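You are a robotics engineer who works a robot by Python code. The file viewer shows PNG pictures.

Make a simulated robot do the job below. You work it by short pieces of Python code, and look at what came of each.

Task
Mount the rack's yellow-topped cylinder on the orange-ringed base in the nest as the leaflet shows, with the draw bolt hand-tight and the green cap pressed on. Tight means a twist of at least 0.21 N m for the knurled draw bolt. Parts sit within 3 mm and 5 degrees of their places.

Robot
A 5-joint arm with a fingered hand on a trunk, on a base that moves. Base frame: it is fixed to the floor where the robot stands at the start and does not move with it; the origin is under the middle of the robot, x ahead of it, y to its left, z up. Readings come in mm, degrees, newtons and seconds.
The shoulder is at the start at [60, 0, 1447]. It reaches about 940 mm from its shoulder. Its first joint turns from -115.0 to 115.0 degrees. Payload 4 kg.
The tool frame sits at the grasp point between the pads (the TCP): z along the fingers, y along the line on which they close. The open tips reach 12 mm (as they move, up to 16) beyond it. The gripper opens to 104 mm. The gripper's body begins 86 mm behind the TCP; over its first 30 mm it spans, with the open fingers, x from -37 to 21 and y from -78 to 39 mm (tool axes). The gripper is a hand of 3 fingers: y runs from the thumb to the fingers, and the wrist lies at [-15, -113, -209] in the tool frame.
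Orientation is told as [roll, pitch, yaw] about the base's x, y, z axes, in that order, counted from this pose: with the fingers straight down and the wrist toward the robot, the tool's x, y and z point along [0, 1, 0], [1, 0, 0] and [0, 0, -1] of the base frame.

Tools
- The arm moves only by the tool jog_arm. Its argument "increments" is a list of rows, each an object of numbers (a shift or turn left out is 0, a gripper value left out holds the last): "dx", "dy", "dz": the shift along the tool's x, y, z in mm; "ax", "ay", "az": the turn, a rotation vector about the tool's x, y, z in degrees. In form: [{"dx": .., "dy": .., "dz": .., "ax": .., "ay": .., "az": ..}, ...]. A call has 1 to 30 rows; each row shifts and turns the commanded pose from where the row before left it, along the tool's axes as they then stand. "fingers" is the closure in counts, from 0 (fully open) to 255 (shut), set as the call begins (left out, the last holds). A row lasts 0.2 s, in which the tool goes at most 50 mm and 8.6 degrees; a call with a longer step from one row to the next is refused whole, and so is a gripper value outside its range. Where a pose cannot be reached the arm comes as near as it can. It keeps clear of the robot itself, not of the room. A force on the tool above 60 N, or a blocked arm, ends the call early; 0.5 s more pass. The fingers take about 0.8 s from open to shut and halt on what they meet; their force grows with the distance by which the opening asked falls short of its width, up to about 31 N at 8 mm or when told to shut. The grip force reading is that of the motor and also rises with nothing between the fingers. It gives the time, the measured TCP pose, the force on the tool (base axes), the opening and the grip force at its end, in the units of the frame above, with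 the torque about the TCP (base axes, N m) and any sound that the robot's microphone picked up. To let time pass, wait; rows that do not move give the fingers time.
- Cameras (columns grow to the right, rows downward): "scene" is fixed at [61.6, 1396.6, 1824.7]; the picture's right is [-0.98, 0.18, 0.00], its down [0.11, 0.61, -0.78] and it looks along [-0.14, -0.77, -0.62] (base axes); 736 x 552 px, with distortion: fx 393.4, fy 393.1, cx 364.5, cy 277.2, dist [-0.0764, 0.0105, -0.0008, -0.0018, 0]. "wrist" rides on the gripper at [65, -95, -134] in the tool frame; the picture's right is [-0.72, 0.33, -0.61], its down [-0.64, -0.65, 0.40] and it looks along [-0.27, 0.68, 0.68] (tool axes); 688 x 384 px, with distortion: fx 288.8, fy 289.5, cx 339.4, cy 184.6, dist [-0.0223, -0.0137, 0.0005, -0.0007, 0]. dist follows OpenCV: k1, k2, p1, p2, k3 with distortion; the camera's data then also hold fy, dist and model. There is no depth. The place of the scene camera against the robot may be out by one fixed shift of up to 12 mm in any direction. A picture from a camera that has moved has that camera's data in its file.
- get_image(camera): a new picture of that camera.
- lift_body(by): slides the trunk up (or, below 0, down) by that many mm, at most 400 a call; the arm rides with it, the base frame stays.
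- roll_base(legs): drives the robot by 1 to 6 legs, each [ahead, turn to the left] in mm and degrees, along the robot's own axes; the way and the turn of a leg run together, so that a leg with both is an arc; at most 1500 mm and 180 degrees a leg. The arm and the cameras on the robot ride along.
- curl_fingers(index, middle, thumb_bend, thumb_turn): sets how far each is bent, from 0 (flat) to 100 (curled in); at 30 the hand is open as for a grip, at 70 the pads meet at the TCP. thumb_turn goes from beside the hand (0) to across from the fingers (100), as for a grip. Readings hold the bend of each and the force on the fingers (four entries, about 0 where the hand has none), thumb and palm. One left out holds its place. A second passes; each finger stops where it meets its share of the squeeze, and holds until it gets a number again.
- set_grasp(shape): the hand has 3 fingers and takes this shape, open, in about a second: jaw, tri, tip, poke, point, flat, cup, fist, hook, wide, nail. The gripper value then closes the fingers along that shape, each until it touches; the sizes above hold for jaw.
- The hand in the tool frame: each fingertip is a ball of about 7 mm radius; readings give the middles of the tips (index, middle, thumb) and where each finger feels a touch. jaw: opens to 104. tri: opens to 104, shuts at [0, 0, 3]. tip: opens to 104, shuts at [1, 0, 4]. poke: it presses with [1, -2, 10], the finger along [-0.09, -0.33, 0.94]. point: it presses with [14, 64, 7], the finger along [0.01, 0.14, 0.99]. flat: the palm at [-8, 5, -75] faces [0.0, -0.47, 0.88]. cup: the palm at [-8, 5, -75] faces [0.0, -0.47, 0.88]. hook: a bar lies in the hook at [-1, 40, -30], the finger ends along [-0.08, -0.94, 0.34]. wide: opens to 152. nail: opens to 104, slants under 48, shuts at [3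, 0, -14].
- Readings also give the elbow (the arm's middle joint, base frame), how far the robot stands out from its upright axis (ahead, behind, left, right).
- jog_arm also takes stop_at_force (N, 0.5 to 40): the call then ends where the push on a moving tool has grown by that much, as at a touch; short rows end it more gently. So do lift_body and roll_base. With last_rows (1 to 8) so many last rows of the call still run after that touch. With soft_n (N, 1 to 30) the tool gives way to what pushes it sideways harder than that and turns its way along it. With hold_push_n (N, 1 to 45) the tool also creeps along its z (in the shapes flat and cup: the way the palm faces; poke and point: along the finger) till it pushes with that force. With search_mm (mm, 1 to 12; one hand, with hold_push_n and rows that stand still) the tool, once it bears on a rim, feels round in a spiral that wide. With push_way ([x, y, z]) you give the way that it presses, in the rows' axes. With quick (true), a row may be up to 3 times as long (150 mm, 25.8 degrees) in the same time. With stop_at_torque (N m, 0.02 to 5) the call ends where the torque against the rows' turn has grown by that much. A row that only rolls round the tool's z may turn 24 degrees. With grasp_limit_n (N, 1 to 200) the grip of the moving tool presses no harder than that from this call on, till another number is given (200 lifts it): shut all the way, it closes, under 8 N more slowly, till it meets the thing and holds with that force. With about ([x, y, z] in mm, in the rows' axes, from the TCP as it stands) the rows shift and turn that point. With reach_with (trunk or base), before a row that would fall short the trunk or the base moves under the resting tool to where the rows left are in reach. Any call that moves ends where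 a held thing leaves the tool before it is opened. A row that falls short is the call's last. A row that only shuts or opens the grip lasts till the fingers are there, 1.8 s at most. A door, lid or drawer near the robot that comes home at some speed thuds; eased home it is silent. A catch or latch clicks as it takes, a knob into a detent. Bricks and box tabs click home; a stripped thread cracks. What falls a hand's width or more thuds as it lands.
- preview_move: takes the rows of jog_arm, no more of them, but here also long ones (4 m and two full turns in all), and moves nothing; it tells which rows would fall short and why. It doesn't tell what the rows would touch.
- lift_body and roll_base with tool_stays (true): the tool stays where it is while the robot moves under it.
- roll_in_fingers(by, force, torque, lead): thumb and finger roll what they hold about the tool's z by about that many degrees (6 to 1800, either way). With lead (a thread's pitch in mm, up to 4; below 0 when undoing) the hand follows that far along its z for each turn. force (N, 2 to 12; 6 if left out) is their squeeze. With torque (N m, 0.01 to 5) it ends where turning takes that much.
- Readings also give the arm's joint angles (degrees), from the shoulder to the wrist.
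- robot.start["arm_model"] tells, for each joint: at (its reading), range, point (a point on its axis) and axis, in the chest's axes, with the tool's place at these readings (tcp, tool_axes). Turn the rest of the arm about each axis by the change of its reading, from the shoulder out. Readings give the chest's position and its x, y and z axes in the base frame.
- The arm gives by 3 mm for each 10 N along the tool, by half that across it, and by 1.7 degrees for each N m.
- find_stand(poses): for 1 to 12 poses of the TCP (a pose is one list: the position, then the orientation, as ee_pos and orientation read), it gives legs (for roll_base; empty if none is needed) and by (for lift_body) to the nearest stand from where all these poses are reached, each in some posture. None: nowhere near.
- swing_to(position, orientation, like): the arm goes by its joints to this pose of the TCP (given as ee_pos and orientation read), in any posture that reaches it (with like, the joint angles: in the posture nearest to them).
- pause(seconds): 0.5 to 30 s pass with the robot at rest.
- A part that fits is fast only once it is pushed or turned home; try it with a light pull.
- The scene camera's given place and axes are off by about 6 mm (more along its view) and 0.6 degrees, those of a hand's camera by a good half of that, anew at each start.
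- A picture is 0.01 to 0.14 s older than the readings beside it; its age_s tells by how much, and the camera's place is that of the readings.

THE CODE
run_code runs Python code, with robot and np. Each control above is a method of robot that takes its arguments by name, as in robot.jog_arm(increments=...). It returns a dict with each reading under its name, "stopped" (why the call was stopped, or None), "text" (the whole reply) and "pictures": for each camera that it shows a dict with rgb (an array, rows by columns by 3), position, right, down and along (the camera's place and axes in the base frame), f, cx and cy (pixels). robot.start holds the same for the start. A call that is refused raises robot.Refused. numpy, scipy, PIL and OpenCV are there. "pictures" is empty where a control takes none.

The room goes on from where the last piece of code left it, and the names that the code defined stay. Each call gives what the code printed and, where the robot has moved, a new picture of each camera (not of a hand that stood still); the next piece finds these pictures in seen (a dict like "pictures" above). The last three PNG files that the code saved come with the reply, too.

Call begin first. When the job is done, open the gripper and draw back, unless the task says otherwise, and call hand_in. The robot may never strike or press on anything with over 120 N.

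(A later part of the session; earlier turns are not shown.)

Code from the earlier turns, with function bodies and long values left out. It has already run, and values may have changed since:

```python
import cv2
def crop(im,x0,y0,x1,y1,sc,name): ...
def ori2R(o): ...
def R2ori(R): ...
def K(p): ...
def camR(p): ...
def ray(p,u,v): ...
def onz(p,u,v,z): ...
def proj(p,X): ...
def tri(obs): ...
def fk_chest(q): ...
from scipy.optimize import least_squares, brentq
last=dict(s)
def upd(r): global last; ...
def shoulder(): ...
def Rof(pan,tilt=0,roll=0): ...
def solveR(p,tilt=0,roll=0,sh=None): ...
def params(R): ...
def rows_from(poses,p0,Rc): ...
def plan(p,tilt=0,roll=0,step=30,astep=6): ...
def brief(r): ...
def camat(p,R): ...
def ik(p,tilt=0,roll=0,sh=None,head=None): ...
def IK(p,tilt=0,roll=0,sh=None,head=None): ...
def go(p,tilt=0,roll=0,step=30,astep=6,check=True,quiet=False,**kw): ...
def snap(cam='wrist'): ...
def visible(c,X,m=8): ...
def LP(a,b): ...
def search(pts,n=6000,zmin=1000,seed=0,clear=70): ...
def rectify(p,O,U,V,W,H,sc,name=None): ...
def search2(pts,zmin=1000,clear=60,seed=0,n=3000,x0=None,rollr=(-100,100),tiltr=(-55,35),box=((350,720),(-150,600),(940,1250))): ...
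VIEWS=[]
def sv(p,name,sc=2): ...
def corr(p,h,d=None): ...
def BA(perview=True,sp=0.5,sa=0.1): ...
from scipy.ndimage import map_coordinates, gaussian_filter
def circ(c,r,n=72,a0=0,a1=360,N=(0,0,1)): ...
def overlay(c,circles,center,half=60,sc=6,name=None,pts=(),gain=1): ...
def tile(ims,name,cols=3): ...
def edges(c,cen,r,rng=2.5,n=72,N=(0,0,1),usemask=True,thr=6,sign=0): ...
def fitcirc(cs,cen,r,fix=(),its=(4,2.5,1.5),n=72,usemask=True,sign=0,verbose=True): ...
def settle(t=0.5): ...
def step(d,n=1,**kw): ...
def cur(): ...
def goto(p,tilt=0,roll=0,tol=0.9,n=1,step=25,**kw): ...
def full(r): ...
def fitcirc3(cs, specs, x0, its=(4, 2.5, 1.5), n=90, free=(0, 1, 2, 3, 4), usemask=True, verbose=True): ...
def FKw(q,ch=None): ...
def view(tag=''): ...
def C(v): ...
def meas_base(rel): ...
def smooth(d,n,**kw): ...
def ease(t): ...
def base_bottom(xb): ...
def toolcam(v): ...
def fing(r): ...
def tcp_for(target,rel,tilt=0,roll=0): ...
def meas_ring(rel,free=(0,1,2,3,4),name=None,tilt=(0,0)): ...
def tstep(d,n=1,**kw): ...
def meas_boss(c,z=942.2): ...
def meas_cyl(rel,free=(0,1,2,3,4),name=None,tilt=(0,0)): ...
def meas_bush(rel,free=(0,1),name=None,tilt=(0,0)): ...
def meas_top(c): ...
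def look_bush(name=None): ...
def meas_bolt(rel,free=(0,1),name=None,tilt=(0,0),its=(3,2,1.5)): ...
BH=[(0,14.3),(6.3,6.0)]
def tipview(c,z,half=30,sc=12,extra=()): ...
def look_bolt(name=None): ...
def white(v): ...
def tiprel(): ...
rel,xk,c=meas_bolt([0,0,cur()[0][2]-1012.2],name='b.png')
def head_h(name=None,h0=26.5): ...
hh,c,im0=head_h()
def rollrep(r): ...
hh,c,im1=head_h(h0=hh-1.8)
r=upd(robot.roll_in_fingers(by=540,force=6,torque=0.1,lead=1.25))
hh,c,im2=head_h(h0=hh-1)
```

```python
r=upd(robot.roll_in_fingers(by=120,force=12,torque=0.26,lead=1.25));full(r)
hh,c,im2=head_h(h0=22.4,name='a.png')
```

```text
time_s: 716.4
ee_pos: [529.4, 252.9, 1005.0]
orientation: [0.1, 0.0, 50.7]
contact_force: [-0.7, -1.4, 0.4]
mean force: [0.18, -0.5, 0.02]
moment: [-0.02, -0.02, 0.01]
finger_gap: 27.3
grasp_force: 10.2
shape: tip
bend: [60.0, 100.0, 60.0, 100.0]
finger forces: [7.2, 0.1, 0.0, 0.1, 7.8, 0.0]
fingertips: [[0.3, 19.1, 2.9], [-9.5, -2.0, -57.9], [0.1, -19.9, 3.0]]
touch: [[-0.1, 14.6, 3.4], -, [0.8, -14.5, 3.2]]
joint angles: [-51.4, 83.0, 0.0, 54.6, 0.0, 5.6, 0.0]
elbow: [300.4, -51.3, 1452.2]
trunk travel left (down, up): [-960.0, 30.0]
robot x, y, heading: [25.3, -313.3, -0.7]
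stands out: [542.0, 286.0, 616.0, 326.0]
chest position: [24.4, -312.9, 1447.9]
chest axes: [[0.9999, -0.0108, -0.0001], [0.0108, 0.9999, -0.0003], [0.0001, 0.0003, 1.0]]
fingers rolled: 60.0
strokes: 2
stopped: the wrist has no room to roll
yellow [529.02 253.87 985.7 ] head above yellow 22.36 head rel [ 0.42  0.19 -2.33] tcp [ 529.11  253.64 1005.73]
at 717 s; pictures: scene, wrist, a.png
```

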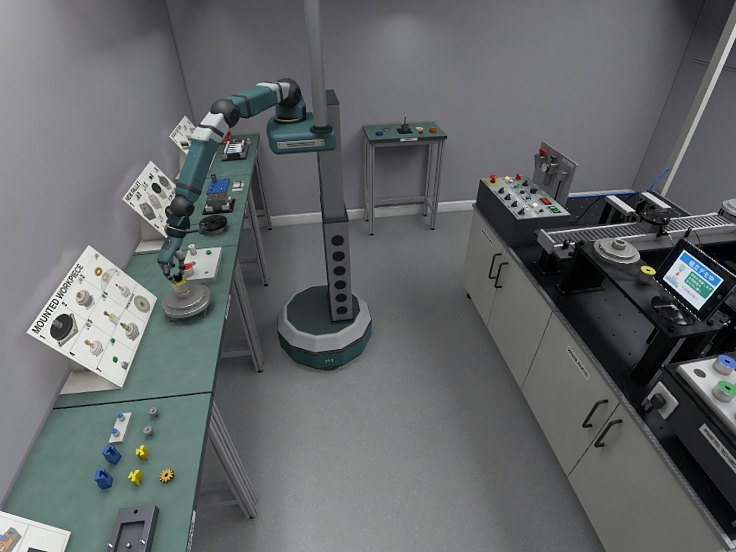

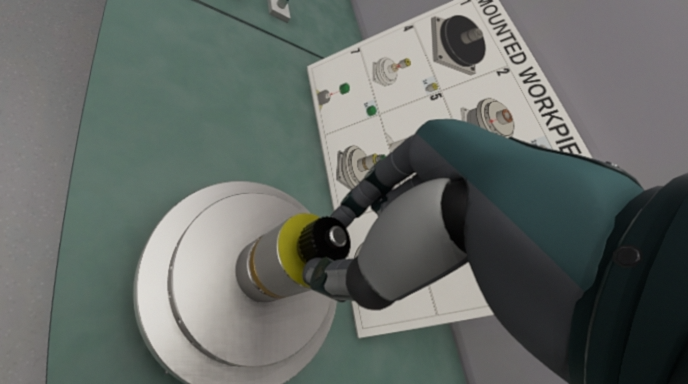

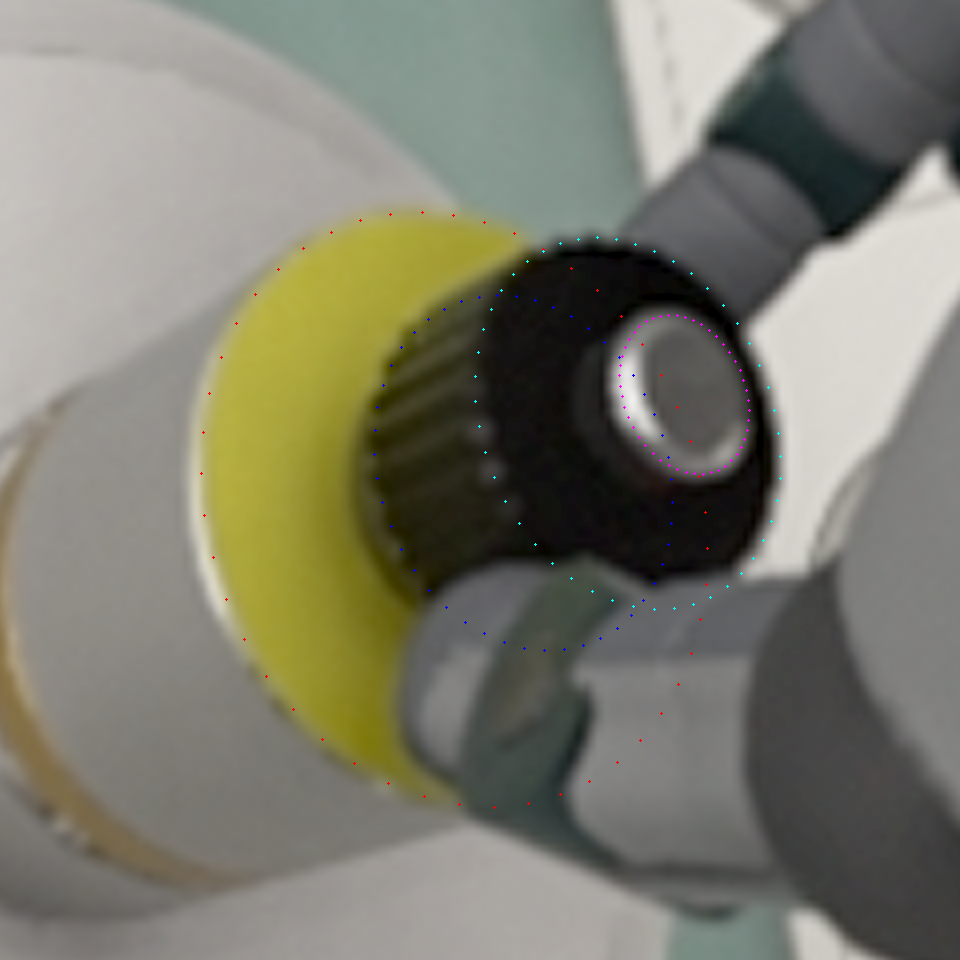

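```python
PC=np.array([0.2,-0.2,3.3])
def pinch_pose(P,rho):
    tl=brentq(lambda t:(Rof(0,t,rho)@np.array([0,1,0.]))[2],-30,30)
    p=tcp_for(P,PC,tl,rho);R,pan=solveR(p,tl,rho);yv=R[:,1]
    return p,R,tl,np.degrees(np.arctan2(yv[1],yv[0]))
HP_=np.array([529.1,253.9,1001.3])
for rho in (-20,-10,0,10,20,30):
    p,R,tl,yaw=pinch_pose(HP_,rho);print(rho,np.round(p,2),round(tl,2),round(yaw,2),np.round(R[:,2],2))
r=upd(robot.jog_arm(increments=[{}]*3,fingers=160));
def mom(n=5):
    M=[];F=[]
    for i in range(n):
        r=settle();M.append(r['moment']);F.append(r['mean force'])
    return np.mean(M,0),np.mean(F,0),np.std(M,0)
print(mom(8))
RHO=-14;p,R,tl,yaw=pinch_pose(HP_,RHO);r=goto(p,tl,RHO,step=5,stop_at_force=5)
M0,F0,sd=mom(10);print(M0,F0,sd)
hh,c,im2=head_h(h0=22.4,name='a.png')
```

```text
-20 [ 528.7   254.28 1004.57] -1.73 67.65 [ 0.2  -0.08 -0.98]
-10 [ 529.07  254.15 1004.6 ] -0.42 59.22 [ 0.09 -0.05 -0.99]
0 [ 529.38  253.93 1004.6 ] 0.0 50.71 [ 0.  0. -1.]
10 [ 529.62  253.63 1004.56] -0.42 42.23 [-0.07  0.08 -0.99]
20 [ 529.77  253.26 1004.48] -1.73 33.9 [-0.12  0.18 -0.98]
30 [ 529.83  252.84 1004.35] -4.03 25.84 [-0.14  0.3  -0.94]
(array([0.0075, 0.    , 0.    ]), array([ 0.04  , -0.0575,  0.0275]), array([0.01391941, 0.00707107, 0.01224745]))
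{'stopped': None, 'ee_pos': [528.8, 253.1, 1003.6], 'orientation': [-8.5, -0.1, 62.5], 'contact_force': [0.4, -0.1, -1.0], 'moment': [0.05, 0.01, 0.0], 'finger_gap': 39.6, 'grasp_force': 0.0, 'joint angles': [-52.1, 83.1, 0.0, 54.7, 0.0, 4.3, -13.9]}
[-0.001 -0.006  0.001] [-0.101 -0.032  0.011] [0.01868154 0.0168523  0.017     ]
yellow [528.87 253.6  985.7 ] head above yellow 22.45 head rel [-0.21 -0.12 -3.98] tcp [ 528.97  253.7  1004.18]
at 730 s; pictures: scene, wrist, a.png
```

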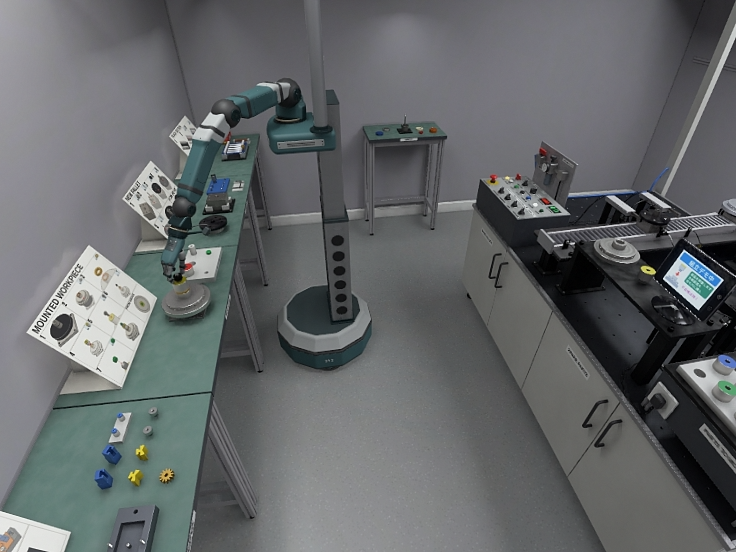

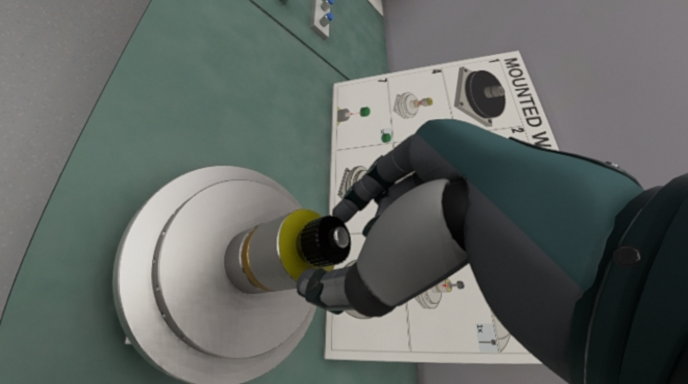

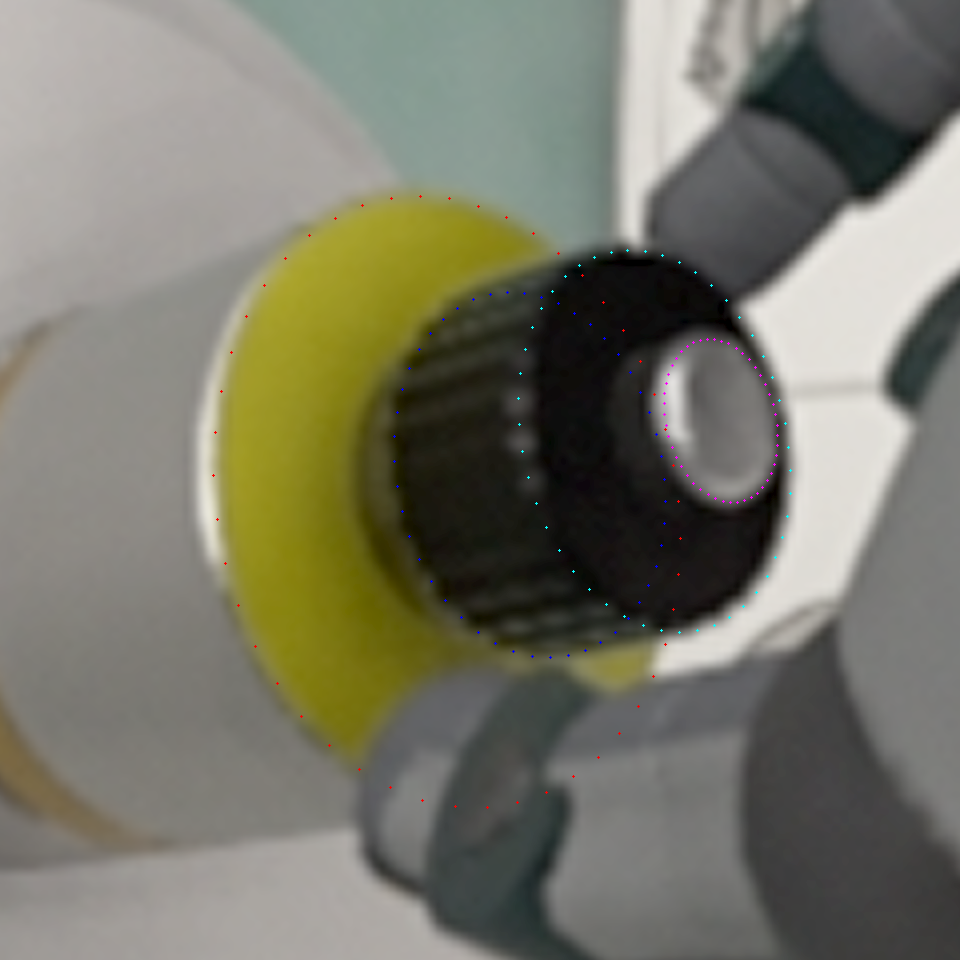

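```python
def twist(rho1,n=2,shift=(0,0,0)):
    global RHO
    pa,Ra,_,_=pinch_pose(HP_,RHO);poses=[]
    for i in range(1,n+1):
        pb,Rb,_,yaw=pinch_pose(HP_,RHO+(rho1-RHO)*i/n);poses.append((pb+np.array(shift)*i/n,Rb))
    r=upd(robot.jog_arm(increments=rows_from(poses,pa,Ra)));RHO=rho1
    return r
def state(n=4):
    M,F,sd=mom(n);yv=cur()[1][:,1]
    print('rho',RHO,'yaw',round(np.degrees(np.arctan2(yv[1],yv[0])),1),'M',np.round(M,3),'F',np.round(F,1),'grip',last['grasp_force'],last['finger forces'][0],last['finger forces'][4],'tips',last['fingertips'][0],last['fingertips'][2],last.get('sound'))
    return M,F
r=upd(robot.jog_arm(increments=[{}]*6,fingers=255,grasp_limit_n=200));fing(r)
M,F=state()
for i in range(8):
    sh=np.clip(F*np.array([.1,.1,.15]),-.4,.4)*(np.abs(F)>1.5)
    r=twist(RHO+2,2,sh)
    if r['stopped'] or 'heard' in r['text'] or 'sound' in r['text']: full(r)
    M,F=state()
    if M[2]>0.26: break
```

```text
{'stopped': None, 'ee_pos': [529.1, 252.9, 1003.4], 'mean force': [0.73, -1.16, 0.08], 'finger_gap': 23.7, 'grasp_force': 18.2, 'finger forces': [14.8, 0.0, 0.0, 0.0, 15.8, 0.0], 'fingertips': [[0.1, 19.1, 3.7], [-7.2, -2.6, -59.3], [0.2, -19.4, 3.5]], 'touch': [[1.4, 15.0, 3.3], None, [0.9, -14.6, 3.2]]}
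rho -14 yaw 62.5 M [-0.005 -0.012  0.025] F [ 2.5 -2.6 -0. ] grip 31.5 27.0 28.3 tips [-0.4, 18.7, 3.7] [0.2, -17.9, 2.8] None
rho -12 yaw 61.1 M [ 0.005 -0.03   0.045] F [ 4.1 -2.5  0.2] grip 31.2 27.7 29.3 tips [0.7, 18.7, 3.8] [-0.1, -17.7, 3.2] None
rho -10 yaw 59.3 M [ 0.    -0.05   0.118] F [ 2.3 -3.  -0. ] grip 31.0 26.3 29.9 tips [1.0, 19.2, 4.1] [0.5, -19.2, 3.2] None
rho -8 yaw 57.8 M [-0.015 -0.032  0.122] F [ 2.4 -2.8  0.1] grip 30.7 26.2 29.2 tips [1.0, 19.2, 4.1] [0.5, -19.2, 3.2] None
rho -6 yaw 56.3 M [-0.035 -0.042  0.182] F [ 3.  -3.9  0.1] grip 31.3 25.7 29.7 tips [1.0, 19.2, 4.1] [0.5, -19.2, 3.2] None
rho -4 yaw 54.4 M [-0.02  -0.07   0.242] F [ 3.8 -4.7 -0. ] grip 31.4 25.8 30.1 tips [1.0, 19.2, 4.1] [0.1, -17.9, 2.4] None
rho -2 yaw 52.8 M [-0.035 -0.032  0.245] F [ 4.  -4.7  0.1] grip 31.1 25.0 28.6 tips [-0.8, 17.5, 2.7] [1.0, -17.7, 3.4] None
rho 0 yaw 51.1 M [-0.015 -0.042  0.208] F [ 3.2 -3.2 -0.1] grip 31.0 25.8 28.4 tips [-1.3, 19.2, 3.7] [1.0, -17.7, 3.4] None
rho 2 yaw 49.4 M [-0.02  -0.07   0.238] F [ 2.8 -1.4 -0.1] grip 30.9 26.4 28.2 tips [-1.3, 19.2, 3.7] [-0.1, -18.9, 1.5] None
at 756 s; pictures: scene, wrist
```

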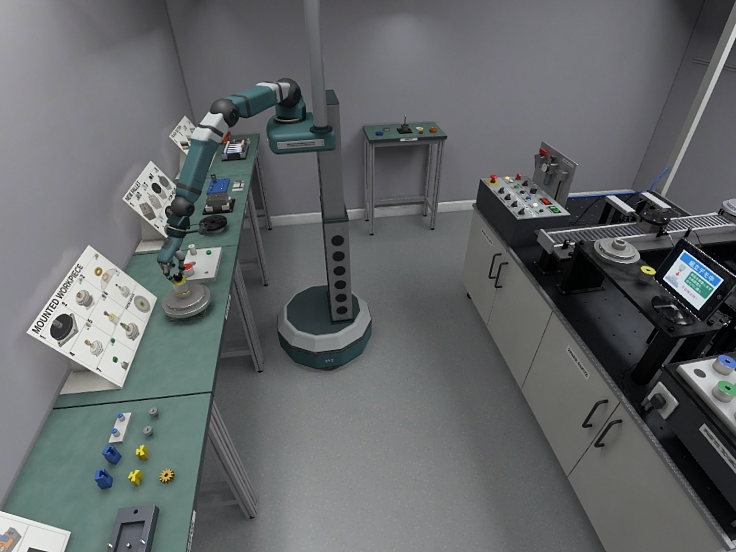

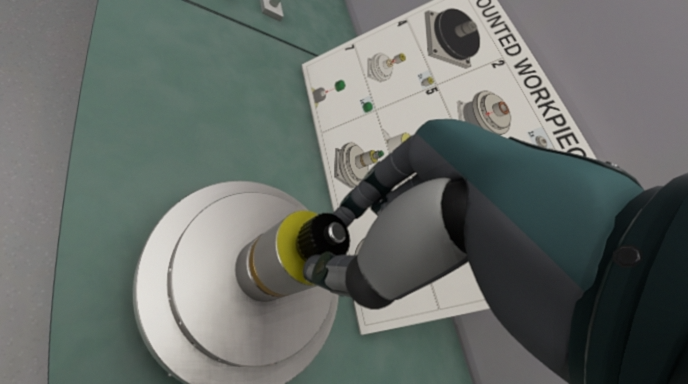

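```python
def knurl(v,strip=False):
    c=C(v);k_,_=fitcirc3([c],BH,[528.9,253.8,1008.1],free=(0,1),verbose=False,usemask=False,its=(3,2,1.5))
    d=c['position']-k_[:3];a0=np.degrees(np.arctan2(d[1],d[0]))
    th=np.arange(120,230,0.5);zs=np.arange(-13,1.0,0.25)
    X=np.stack([k_[0]+14.3*np.cos(np.radians(th))[None]+0*zs[:,None],k_[1]+14.3*np.sin(np.radians(th))[None]+0*zs[:,None],k_[2]+zs[::-1,None]+0*th[None]],-1)
    uv=proj(c,X.reshape(-1,3));g=map_coordinates(c['rgb'].astype(float).mean(2),[uv[:,1],uv[:,0]],order=3).reshape(X.shape[:2])
    return th,g,a0
def kphase(v,per):
    th,g,a0=knurl(v);pr=g[12:44].mean(0);pr=pr-gaussian_filter(pr,12);w=np.exp(-((th-160)/22)**2)
    z=(pr*w*np.exp(-2j*np.pi*th/per)).sum();return -np.angle(z)/(2*np.pi)*per,abs(z)
KV=[view('kn')];ims=[]
for i in range(4):
    sh=np.clip(F*np.array([.15,.15,.15]),-.5,.5)*(np.abs(F)>1.0)
    r=twist(RHO+2,2,sh)
    if r['stopped']: full(r)
    M,F=state();KV.append(view('kn'))
    if M[2]>0.3: break
for v in KV:
    th,g,a0=knurl(v);ims.append(cv2.resize(np.clip(g*4,0,255).astype(np.uint8),None,fx=5,fy=3)[...,None].repeat(3,2))
tile(ims,'a.png',1)
print([(per,round(kphase(KV[0],per)[1])) for per in (8,9,10,11.25,12,12.86,13.85,15,16.4,18,20)])
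```

```text
rho 4 yaw 47.6 M [ 0.008 -0.065  0.235] F [-0.2 -1.8 -0.1] grip 30.8 25.8 29.3 tips [0.2, 18.1, 3.0] [0.2, -17.2, 2.3] None
rho 6 yaw 45.6 M [-0.053 -0.073  0.158] F [-0.9 -1.3  0. ] grip 30.6 24.0 27.1 tips [0.9, 17.0, 2.7] [2.8, -18.0, 3.1] None
rho 8 yaw 43.9 M [-0.035 -0.055  0.082] F [ 0.2 -2.7 -1.8] grip 31.2 22.8 23.9 tips [-0.3, 16.3, 3.0] [0.5, -17.9, 1.8] None
rho 10 yaw 42.3 M [-0.012 -0.023  0.088] F [ 1.8 -2.4 -0. ] grip 31.2 24.4 24.5 tips [-0.3, 16.6, 3.0] [0.1, -16.2, 2.2] None
[(8, 4), (9, 11), (10, 42), (11.25, 122), (12, 173), (12.86, 212), (13.85, 225), (15, 206), (16.4, 161), (18, 108), (20, 63)]
at 770 s; pictures: scene, wrist, a.png
```

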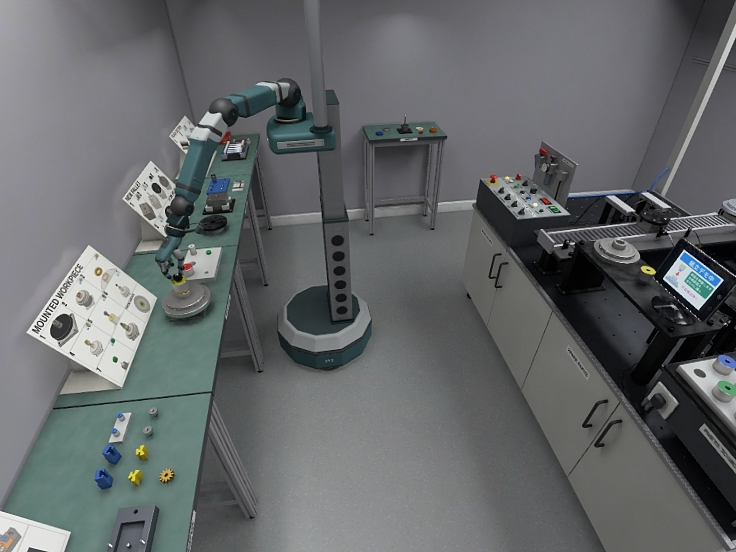

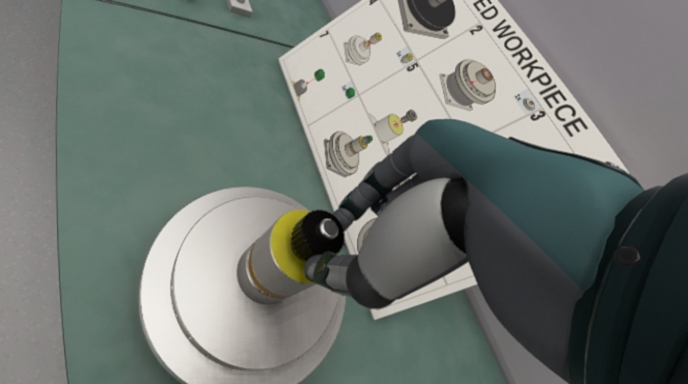

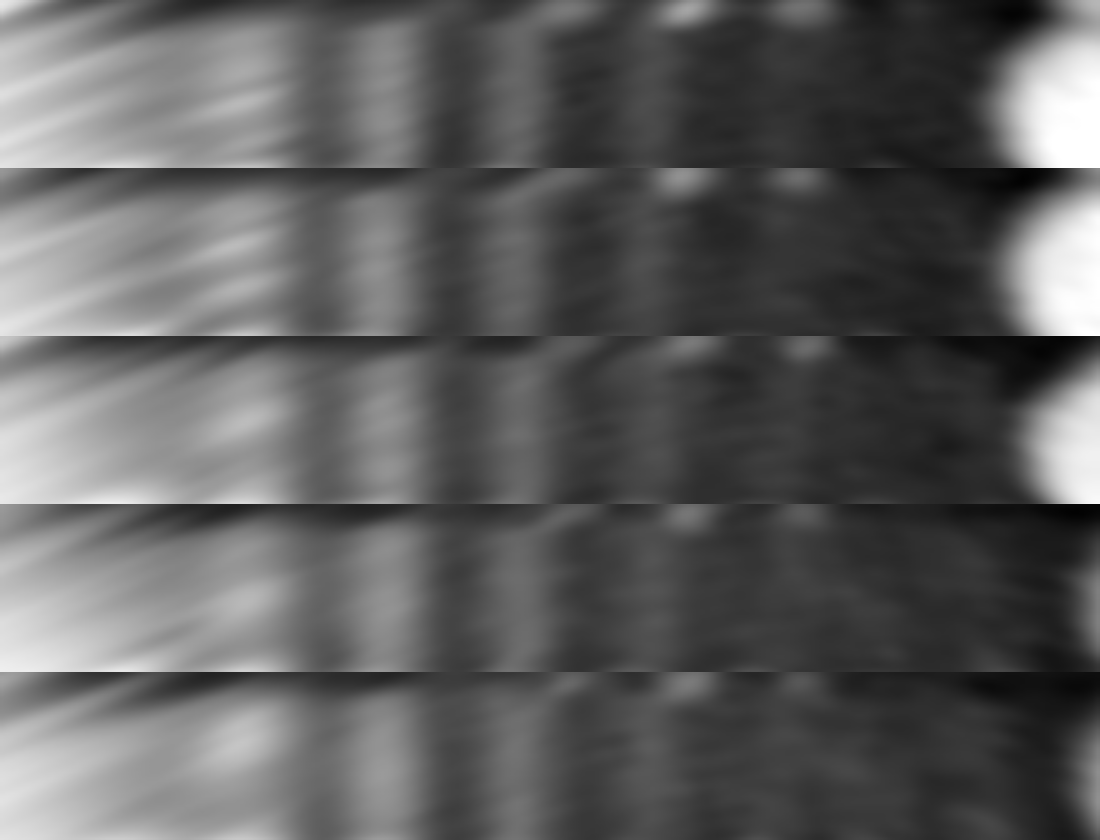

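```python
PER=360/26
hs=[v for v in VIEWS if v['tag']=='h']
print('phases',[round(kphase(v,PER)[0],1) for v in hs[-3:]+KV])
r=upd(robot.jog_arm(increments=[{}]*4,fingers=158));
def head_e():
    c=C(view('kn'));k_,_=fitcirc3([c],BH,[528.9,253.8,1008.1],free=(0,1),verbose=False,usemask=False,its=(4,2,1.5))
    e=c['R'].T@(np.r_[k_[:2],1001.3]-c['p']);print('head',np.round(k_[:3],2),'at pinch height',np.round(e,2),'phase',round(kphase(VIEWS[-1],PER)[0],1));return e,c
RHO=-8;p,R,tl,yaw=pinch_pose(HP_,RHO);r=goto(p,tl,RHO,step=5,stop_at_force=5)
for i in range(3):
    e,c=head_e();d=e-np.array([0.0,0.0,3.3])
    if abs(d[0])<0.35 and abs(d[1])<0.7 and abs(d[2])<1.2: break
    tstep(d*0.8,2)
r=upd(robot.jog_arm(increments=[{}]*9,fingers=255,grasp_limit_n=200));M,F=state();print(cur()[1].T@F);e,c=head_e()
```

```text
phases [np.float64(1.2), np.float64(-1.5), np.float64(-2.6), np.float64(5.9), np.float64(5.4), np.float64(6.1), np.float64(6.0), np.float64(5.7)]
{'stopped': None, 'ee_pos': [529.1, 254.2, 1002.9], 'orientation': [-4.9, -0.1, 57.6], 'contact_force': [-0.8, 0.5, 0.3], 'moment': [0.02, -0.02, 0.04], 'finger_gap': 42.3, 'grasp_force': 0.0, 'joint angles': [-51.8, 83.2, 0.0, 54.3, 0.0, 5.0, -7.9]}
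head [ 528.9   253.02 1008.1 ] at pinch height [ 0.19 -0.93  2.76] phase 5.7
head [ 528.72  253.23 1008.1 ] at pinch height [0.3  0.46 2.99] phase 5.4
rho -8 yaw 57.6 M [0.02 0.01 0.01] F [0.  0.1 0.1] grip 30.5 28.1 28.1 tips [-0.1, 19.3, 3.0] [0.0, -19.4, 2.6] None
[ 0.06102134  0.10765181 -0.08803399]
head [ 528.7   253.21 1008.1 ] at pinch height [0.26 0.42 2.85] phase 5.6
at 783 s; pictures: scene, wrist
```

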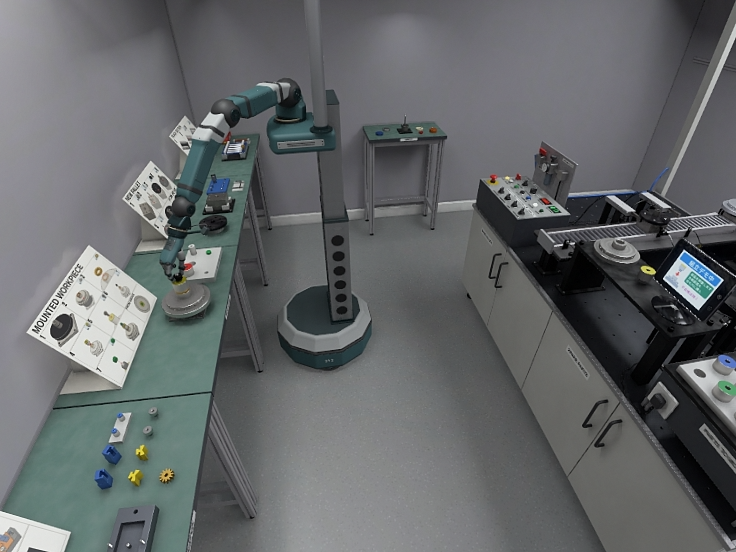

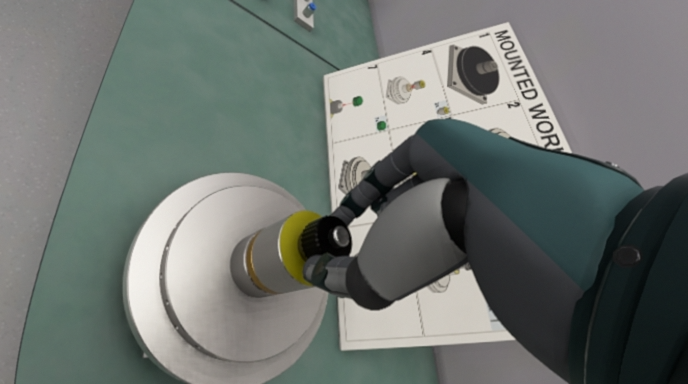

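```python
for i in range(9):
    r=twist(RHO+(2 if M[2]<0.2 else 1.3),2)
    if r['stopped'] or len(r['text'].split('chest axes')[-1].split('\n'))>1: full(r)
    M,F=state(5);e,c=head_e();print('   Ftool',np.round(c['R'].T@F,1))
    if M[2]>0.285 or abs(e[0])>2.2: break
```

```text
rho -6 yaw 56.0 M [ 0.016 -0.018  0.03 ] F [1.3 1.4 0. ] grip 30.8 28.7 26.9 tips [-0.1, 19.3, 3.0] [0.0, -17.2, 1.7] None
head [ 529.4   253.54 1008.1 ] at pinch height [-0.13  0.71  3.05] phase 5.4
   Ftool [-0.3  1.9 -0. ]
rho -4 yaw 54.1 M [ 0.012 -0.022  0.07 ] F [ 1.9  1.1 -0. ] grip 31.5 29.1 26.8 tips [0.1, 18.9, 4.4] [-0.9, -19.2, 2.6] None
head [ 528.63  253.43 1008.1 ] at pinch height [-0.36  0.85  3.23] phase 5.8
   Ftool [-0.9  2.   0.1]
rho -2 yaw 52.6 M [ 0.024 -0.026  0.186] F [ 1.4  2.  -2.3] grip 31.1 28.8 26.9 tips [1.3, 19.1, 3.6] [-0.1, -18.2, 1.5] None
head [ 527.9   253.16 1008.1 ] at pinch height [ 0.95 -0.    2.67] phase 5.1
   Ftool [0.2 2.4 2.3]
rho 0 yaw 51.2 M [-0.002 -0.03   0.212] F [ 2.  -1.8 -3.3] grip 31.1 25.4 27.1 tips [-0.1, 18.9, 3.4] [0.3, -18.6, 2.1] None
head [ 528.09  253.25 1008.1 ] at pinch height [ 1.27 -0.17  3.01] phase 4.9
   Ftool [-2.7 -0.1  3.3]
rho 1.3 yaw 50.1 M [-0.008 -0.034  0.214] F [ 3.2 -2.4 -3.5] grip 30.9 25.5 27.4 tips [-0.1, 18.9, 3.4] [-0.3, -18.9, 2.5] None
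head [ 527.87  253.48 1008.1 ] at pinch height [ 1.09 -0.1   3.11] phase 5.1
   Ftool [-4.   0.2  3.5]
rho 2.6 yaw 49.0 M [-0.012 -0.046  0.236] F [ 1.9 -2.5 -3.2] grip 30.8 24.8 27.9 tips [-0.1, 18.9, 3.4] [-0.3, -18.9, 2.5] None
head [ 527.56  253.54 1008.1 ] at pinch height [ 1.24 -0.41  2.97] phase 4.9
   Ftool [-3.2 -0.7  3.2]
rho 3.9000000000000004 yaw 47.7 M [-0.012 -0.05   0.236] F [ 3.3 -3.1 -2. ] grip 30.4 25.6 28.2 tips [-0.1, 18.9, 3.4] [-0.3, -18.9, 2.5] None
head [ 528.19  253.16 1008.1 ] at pinch height [ 0.86 -0.27  3.03] phase 4.7
   Ftool [-4.5 -0.1  1.8]
rho 5.2 yaw 46.7 M [-0.014 -0.066  0.234] F [ 3.2 -3.4 -1.9] grip 30.5 25.9 28.9 tips [-0.1, 18.9, 3.4] [-1.2, -18.0, 2.5] None
head [ 527.65  253.03 1008.1 ] at pinch height [ 0.74 -0.3   2.89] phase 4.5
   Ftool [-4.7 -0.3  1.7]
rho 6.5 yaw 45.6 M [-0.014 -0.056  0.276] F [ 2.1 -3.7 -1.7] grip 31.2 25.2 29.1 tips [-0.1, 18.9, 3.4] [-1.2, -18.0, 2.5] None
head [ 528.09  253.33 1008.1 ] at pinch height [ 0.91 -0.24  3.11] phase 3.7
   Ftool [-4.2 -1.2  1.5]
at 817 s; pictures: scene, wrist
```

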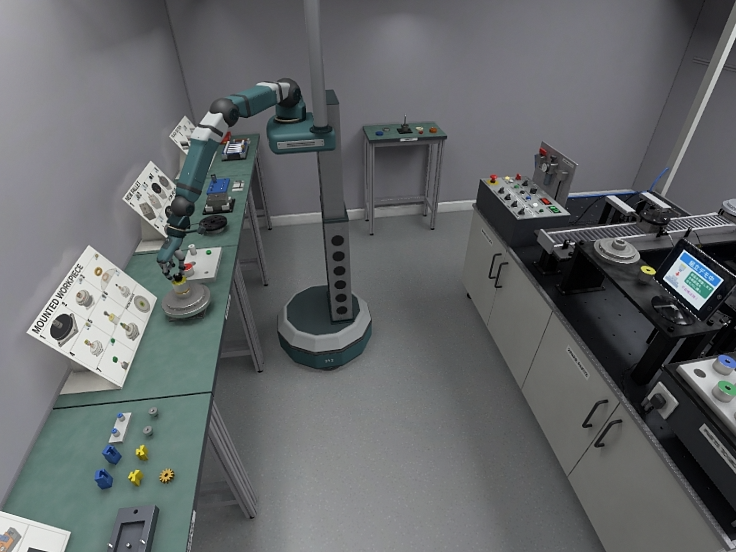

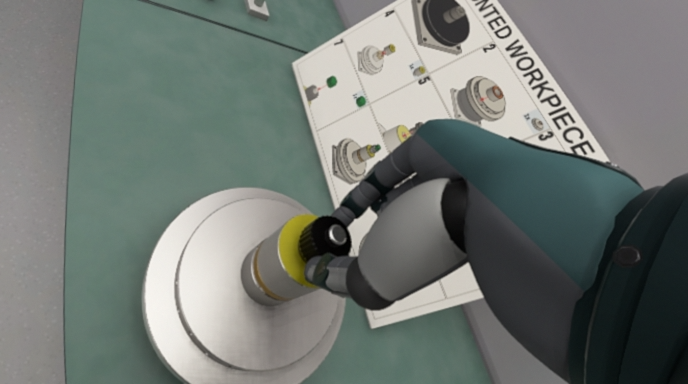

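```python
for i in range(4):
    r=twist(RHO+1.3,2,c['R'][:,0]*0.2)
    if r['stopped'] or len(r['text'].split('chest axes')[-1].split('\n'))>1: full(r)
    M,F=state(6);e,c=head_e();print('   Ftool',np.round(c['R'].T@F,1))
    if M[2]>0.285 or abs(e[0])>2.2: break
r=upd(robot.jog_arm(increments=[{}]*4,fingers=150));full(r);e,c=head_e()
r=go([528.8,253.5,1045],step=6,quiet=True);hh,c,im=head_h('a.png',22.4)
```

```text
rho 7.8 yaw 44.5 M [-0.008 -0.062  0.262] F [ 3.7 -5.8 -1.7] grip 31.1 25.1 29.1 tips [0.4, 19.7, 4.5] [-0.2, -19.0, 1.7] None
head [ 527.54  252.97 1008.1 ] at pinch height [ 1.22 -0.41  3.23] phase 1.7
   Ftool [-6.8 -1.4  1.2]
rho 9.1 yaw 43.5 M [-0.018 -0.092  0.285] F [ 3.4 -4.  -1.9] grip 30.8 25.3 28.3 tips [0.4, 19.7, 4.5] [-0.2, -19.0, 1.7] None
head [ 527.24  252.96 1008.1 ] at pinch height [ 1.27 -0.2   3.42] phase 0.9
   Ftool [-5.4 -0.3  1.4]
time_s: 828.0
ee_pos: [528.4, 252.5, 1003.5]
orientation: [5.6, -0.1, 42.8]
contact_force: [0.6, 0.3, -0.7]
mean force: [0.82, -1.09, -0.75]
moment: [-0.01, 0.03, 0.01]
finger_gap: 43.8
grasp_force: 0.0
shape: tip
bend: [53.0, 93.0, 53.0, 100.0]
finger forces: [0.0, 0.0, 0.0, 0.1, 0.0, 0.1]
fingertips: [[0.0, 29.0, 4.4], [-8.5, -4.4, -46.8], [0.4, -29.0, 2.4]]
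joint angles: [-51.0, 82.8, 0.0, 56.0, 0.0, 3.7, 9.3]
elbow: [302.1, -50.6, 1452.7]
joints allow a turn about the tool's z of: [0.0, 0.0]
trunk travel left (down, up): [-960.0, 30.0]
robot x, y, heading: [25.3, -313.3, -0.7]
stands out: [549.0, 286.0, 614.0, 326.0]
chest position: [23.6, -314.8, 1447.5]
chest axes: [[0.9999, -0.0109, -0.0001], [0.0109, 0.9999, -0.0003], [0.0001, 0.0003, 1.0]]
head [ 527.77  252.98 1008.1 ] at pinch height [0.09 0.14 2.62] phase 1.2
yellow [527.85 253.07 985.7 ] head above yellow 23.01 head rel [ 0.35 -1.63 37.42] tcp [ 529.18  253.65 1046.13]
at 831 s; pictures: scene, wrist, a.png
```

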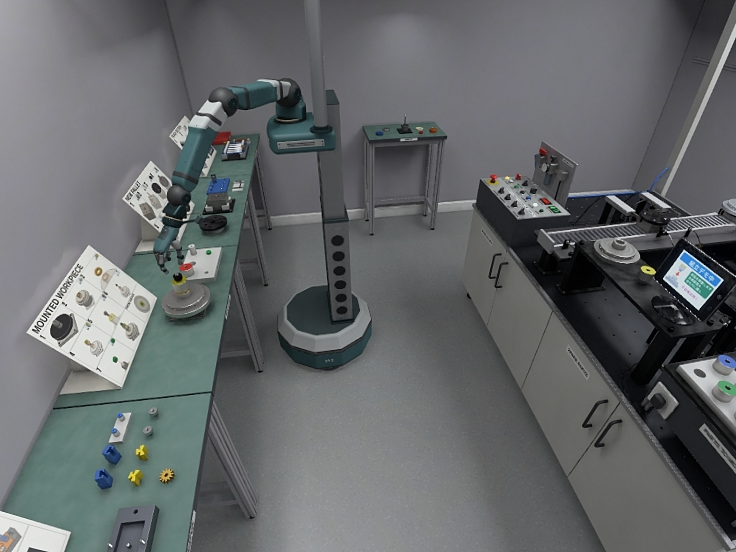

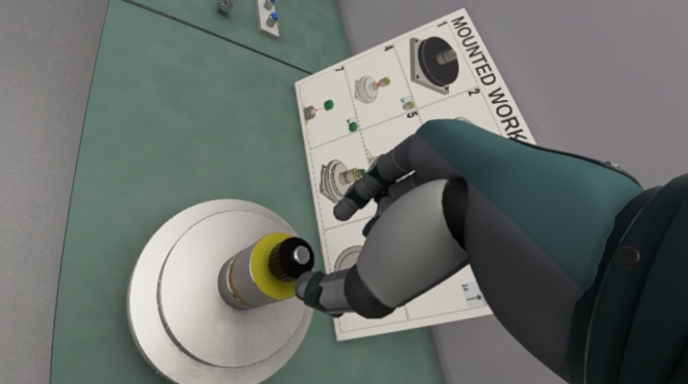

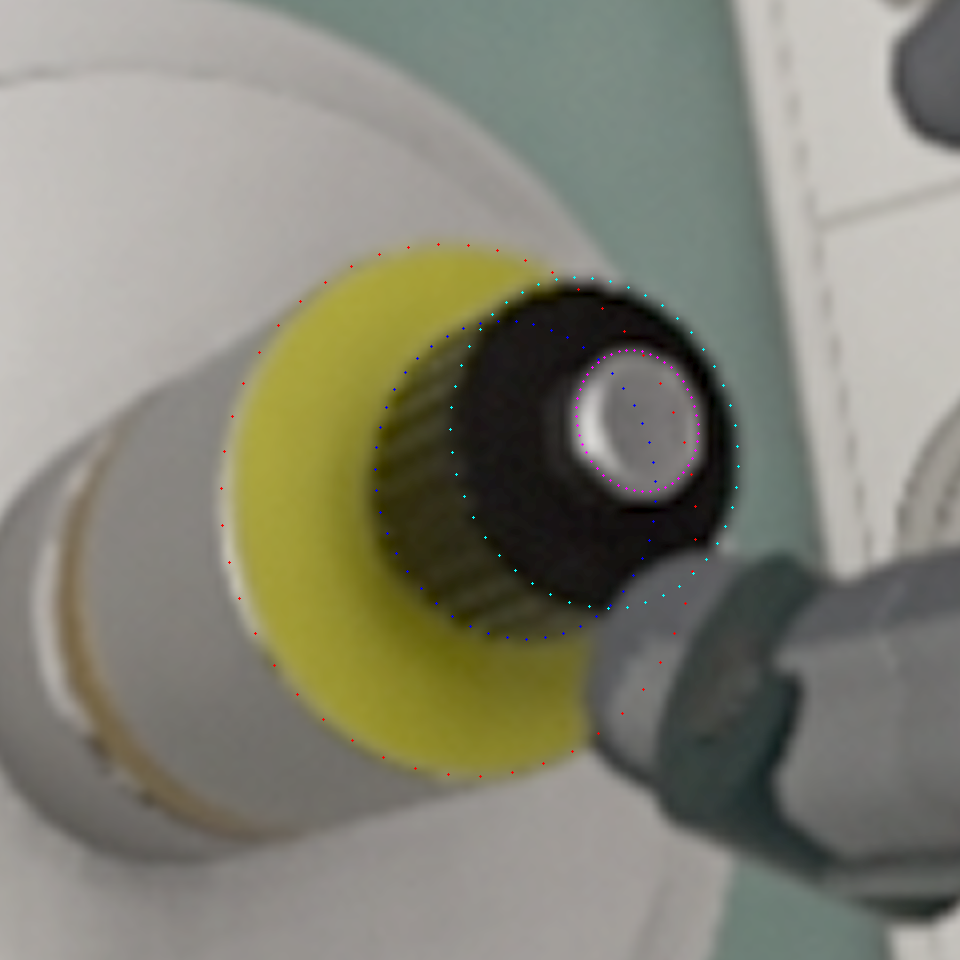

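```python
r=go([500,100,1060],quiet=True)
upd(robot.set_grasp(shape='tri'));upd(robot.jog_arm(increments=[{}],fingers=155))
r=go([496,-73.5,1000],quiet=True);r=goto([495.6,-73.6,915],step=12,stop_at_force=5)
c=C(view('cap1'))
ims=[]
for t in ('cap1','r1','m3'):
    c=C(t);k_,cc=fitcirc3([c],[(0,10.4)],[495.6,-73.6,884.5],free=(0,1),usemask=False)
    ims.append(overlay(c,[(k_[:3],10.4),(np.r_[k_[:2],874.3],10.8)],k_[:3]-[0,0,5],25,12,gain=1.2))
tile(ims,'a.png')
```

```text
{'stopped': None, 'ee_pos': [497.0, -73.6, 913.4], 'orientation': [0.0, -0.2, 28.5], 'contact_force': [0.0, -0.3, 0.0], 'moment': [0.04, 0.01, 0.0], 'finger_gap': 39.8, 'grasp_force': 0.0, 'joint angles': [-29.2, 78.3, 0.0, 104.0, 0.0, -39.6, 0.0]}
[495.17 -74.04 884.5    0.     0.  ] n [83] mad 0.44
[493.74 -73.61 884.5    0.     0.  ] n [81] mad 0.42
[493.78 -73.99 884.5    0.     0.  ] n [74] mad 0.49
at 843 s; pictures: scene, wrist, a.png
```

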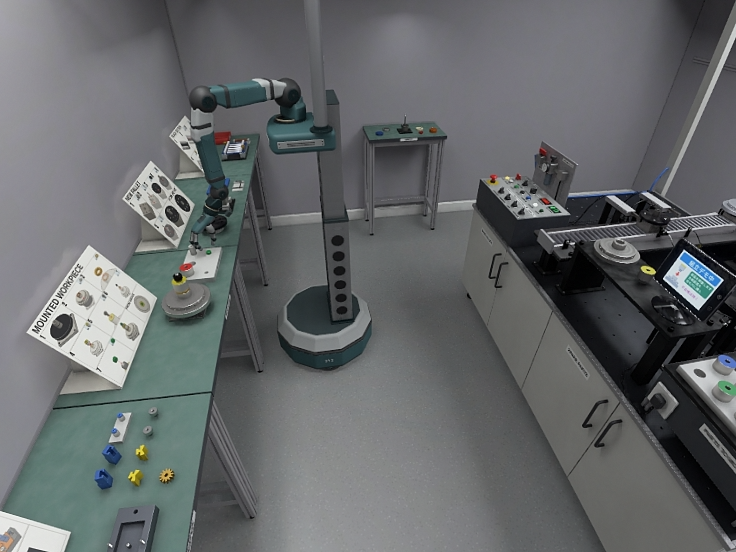

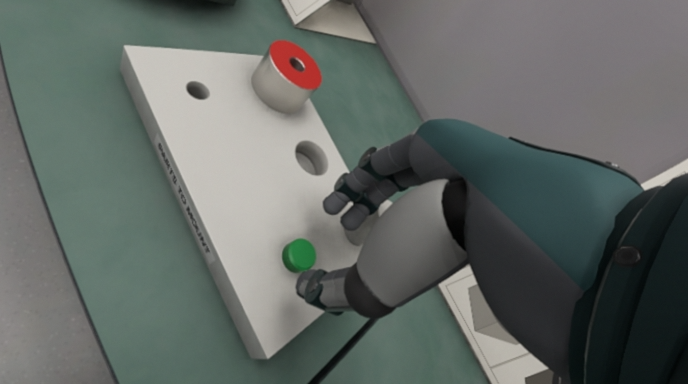

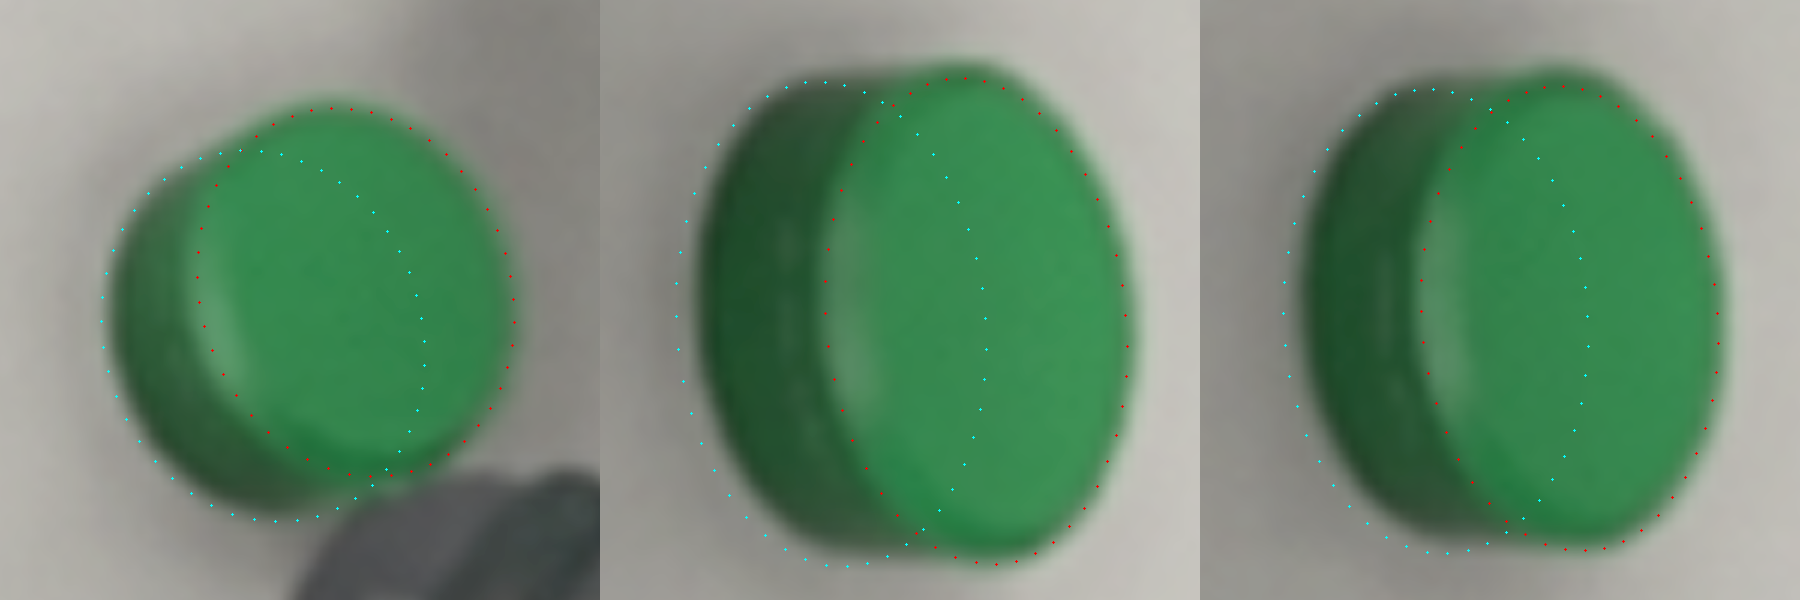

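```python
CAP=np.array([495.6,-73.8,883.5]);CS=[(-0.6,10.7)]
def meas_cap(rel,free=(0,1),name=None,tilt=(0,0),its=(4,2.5,1.5)):
    c=C(view('c'));x_,cc=fitcirc3([c],CS,[*(c['p']+c['R']@np.array(rel)),*tilt],usemask=False,free=free,its=its,verbose=False);rel=c['R'].T@(x_[:3]-c['p'])
    print('cap',np.round(x_,2),'tcp',np.round(c['p'],2),'rel',np.round(rel,2),last['mean force'])
    im=overlay(c,cc+[(cc[0][0]-8.4*cc[0][2],10.6,cc[0][2])],x_[:3]-[0,0,8],45,10,name,gain=1.3)
    return rel,x_,c,im
r=go([496,-73.8,935],quiet=True)
upd(robot.set_grasp(shape='nail'));r=upd(robot.jog_arm(increments=[{}]*4,fingers=180));fing(r)
p=tcp_for(CAP,[1.6,-0.4,0]);r=goto([p[0],p[1],882],step=8,stop_at_force=4)
rel,xc,c,im=meas_cap([1.6,-0.4,cur()[0][2]-883.5])
d=c['R']@np.array([rel[0]-1.6,rel[1]+0.4,0])
r=step([d[0],d[1],-3],3,stop_at_force=4)
r=step([0,0,-15],14,stop_at_force=2.5);print(r['stopped']);r=settle();fing(r)
rel,xc,c,im=meas_cap([1.6,-0.4,cur()[0][2]-883.5],name='a.png')
```

```text
{'stopped': None, 'ee_pos': [495.5, -73.6, 935.4], 'mean force': [-0.11, -0.05, 0.1], 'finger_gap': 30.9, 'grasp_force': 0.0, 'finger forces': [0.1, 0.0, 0.0, 0.0, 0.0, 0.0], 'fingertips': [[1.7, 23.0, -13.3], [-9.0, -4.0, -47.1], [2.1, -24.3, -14.7]], 'touch': None}
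{'stopped': None, 'ee_pos': [496.4, -75.3, 881.9], 'orientation': [0.2, -0.2, 28.2], 'contact_force': [-0.8, 1.0, -0.9], 'moment': [0.04, -0.01, -0.04], 'finger_gap': 30.9, 'grasp_force': 0.0, 'joint angles': [-29.1, 83.8, 0.0, 98.8, 0.0, -39.9, 0.3]}
cap [496.55 -74.32 882.74   0.     0.  ] tcp [496.2  -75.22 881.49] rel [ 0.63  0.74 -1.24] [0.03, 0.11, 0.19]
stopped in row 13: the force on the tool changed by as much as was asked; the commanded pose now lies on the row's line, as far along as the tool got
{'stopped': None, 'ee_pos': [498.8, -75.7, 867.7], 'mean force': [-0.2, 0.01, 1.03], 'finger_gap': 30.9, 'grasp_force': 0.0, 'finger forces': [1.1, 0.0, 0.1, 0.0, 0.0, 0.0], 'fingertips': [[1.5, 22.1, -13.8], [-9.0, -4.0, -47.1], [2.1, -24.3, -14.7]], 'touch': [[4.9, 18.9, -6.1], None, None]}
cap [496.09 -73.14 883.81   0.     0.  ] tcp [497.8  -74.51 868.14] rel [  2.02  -0.77 -15.67] [0.01, -0.01, 0.65]
at 857 s; pictures: scene, wrist, a.png
```

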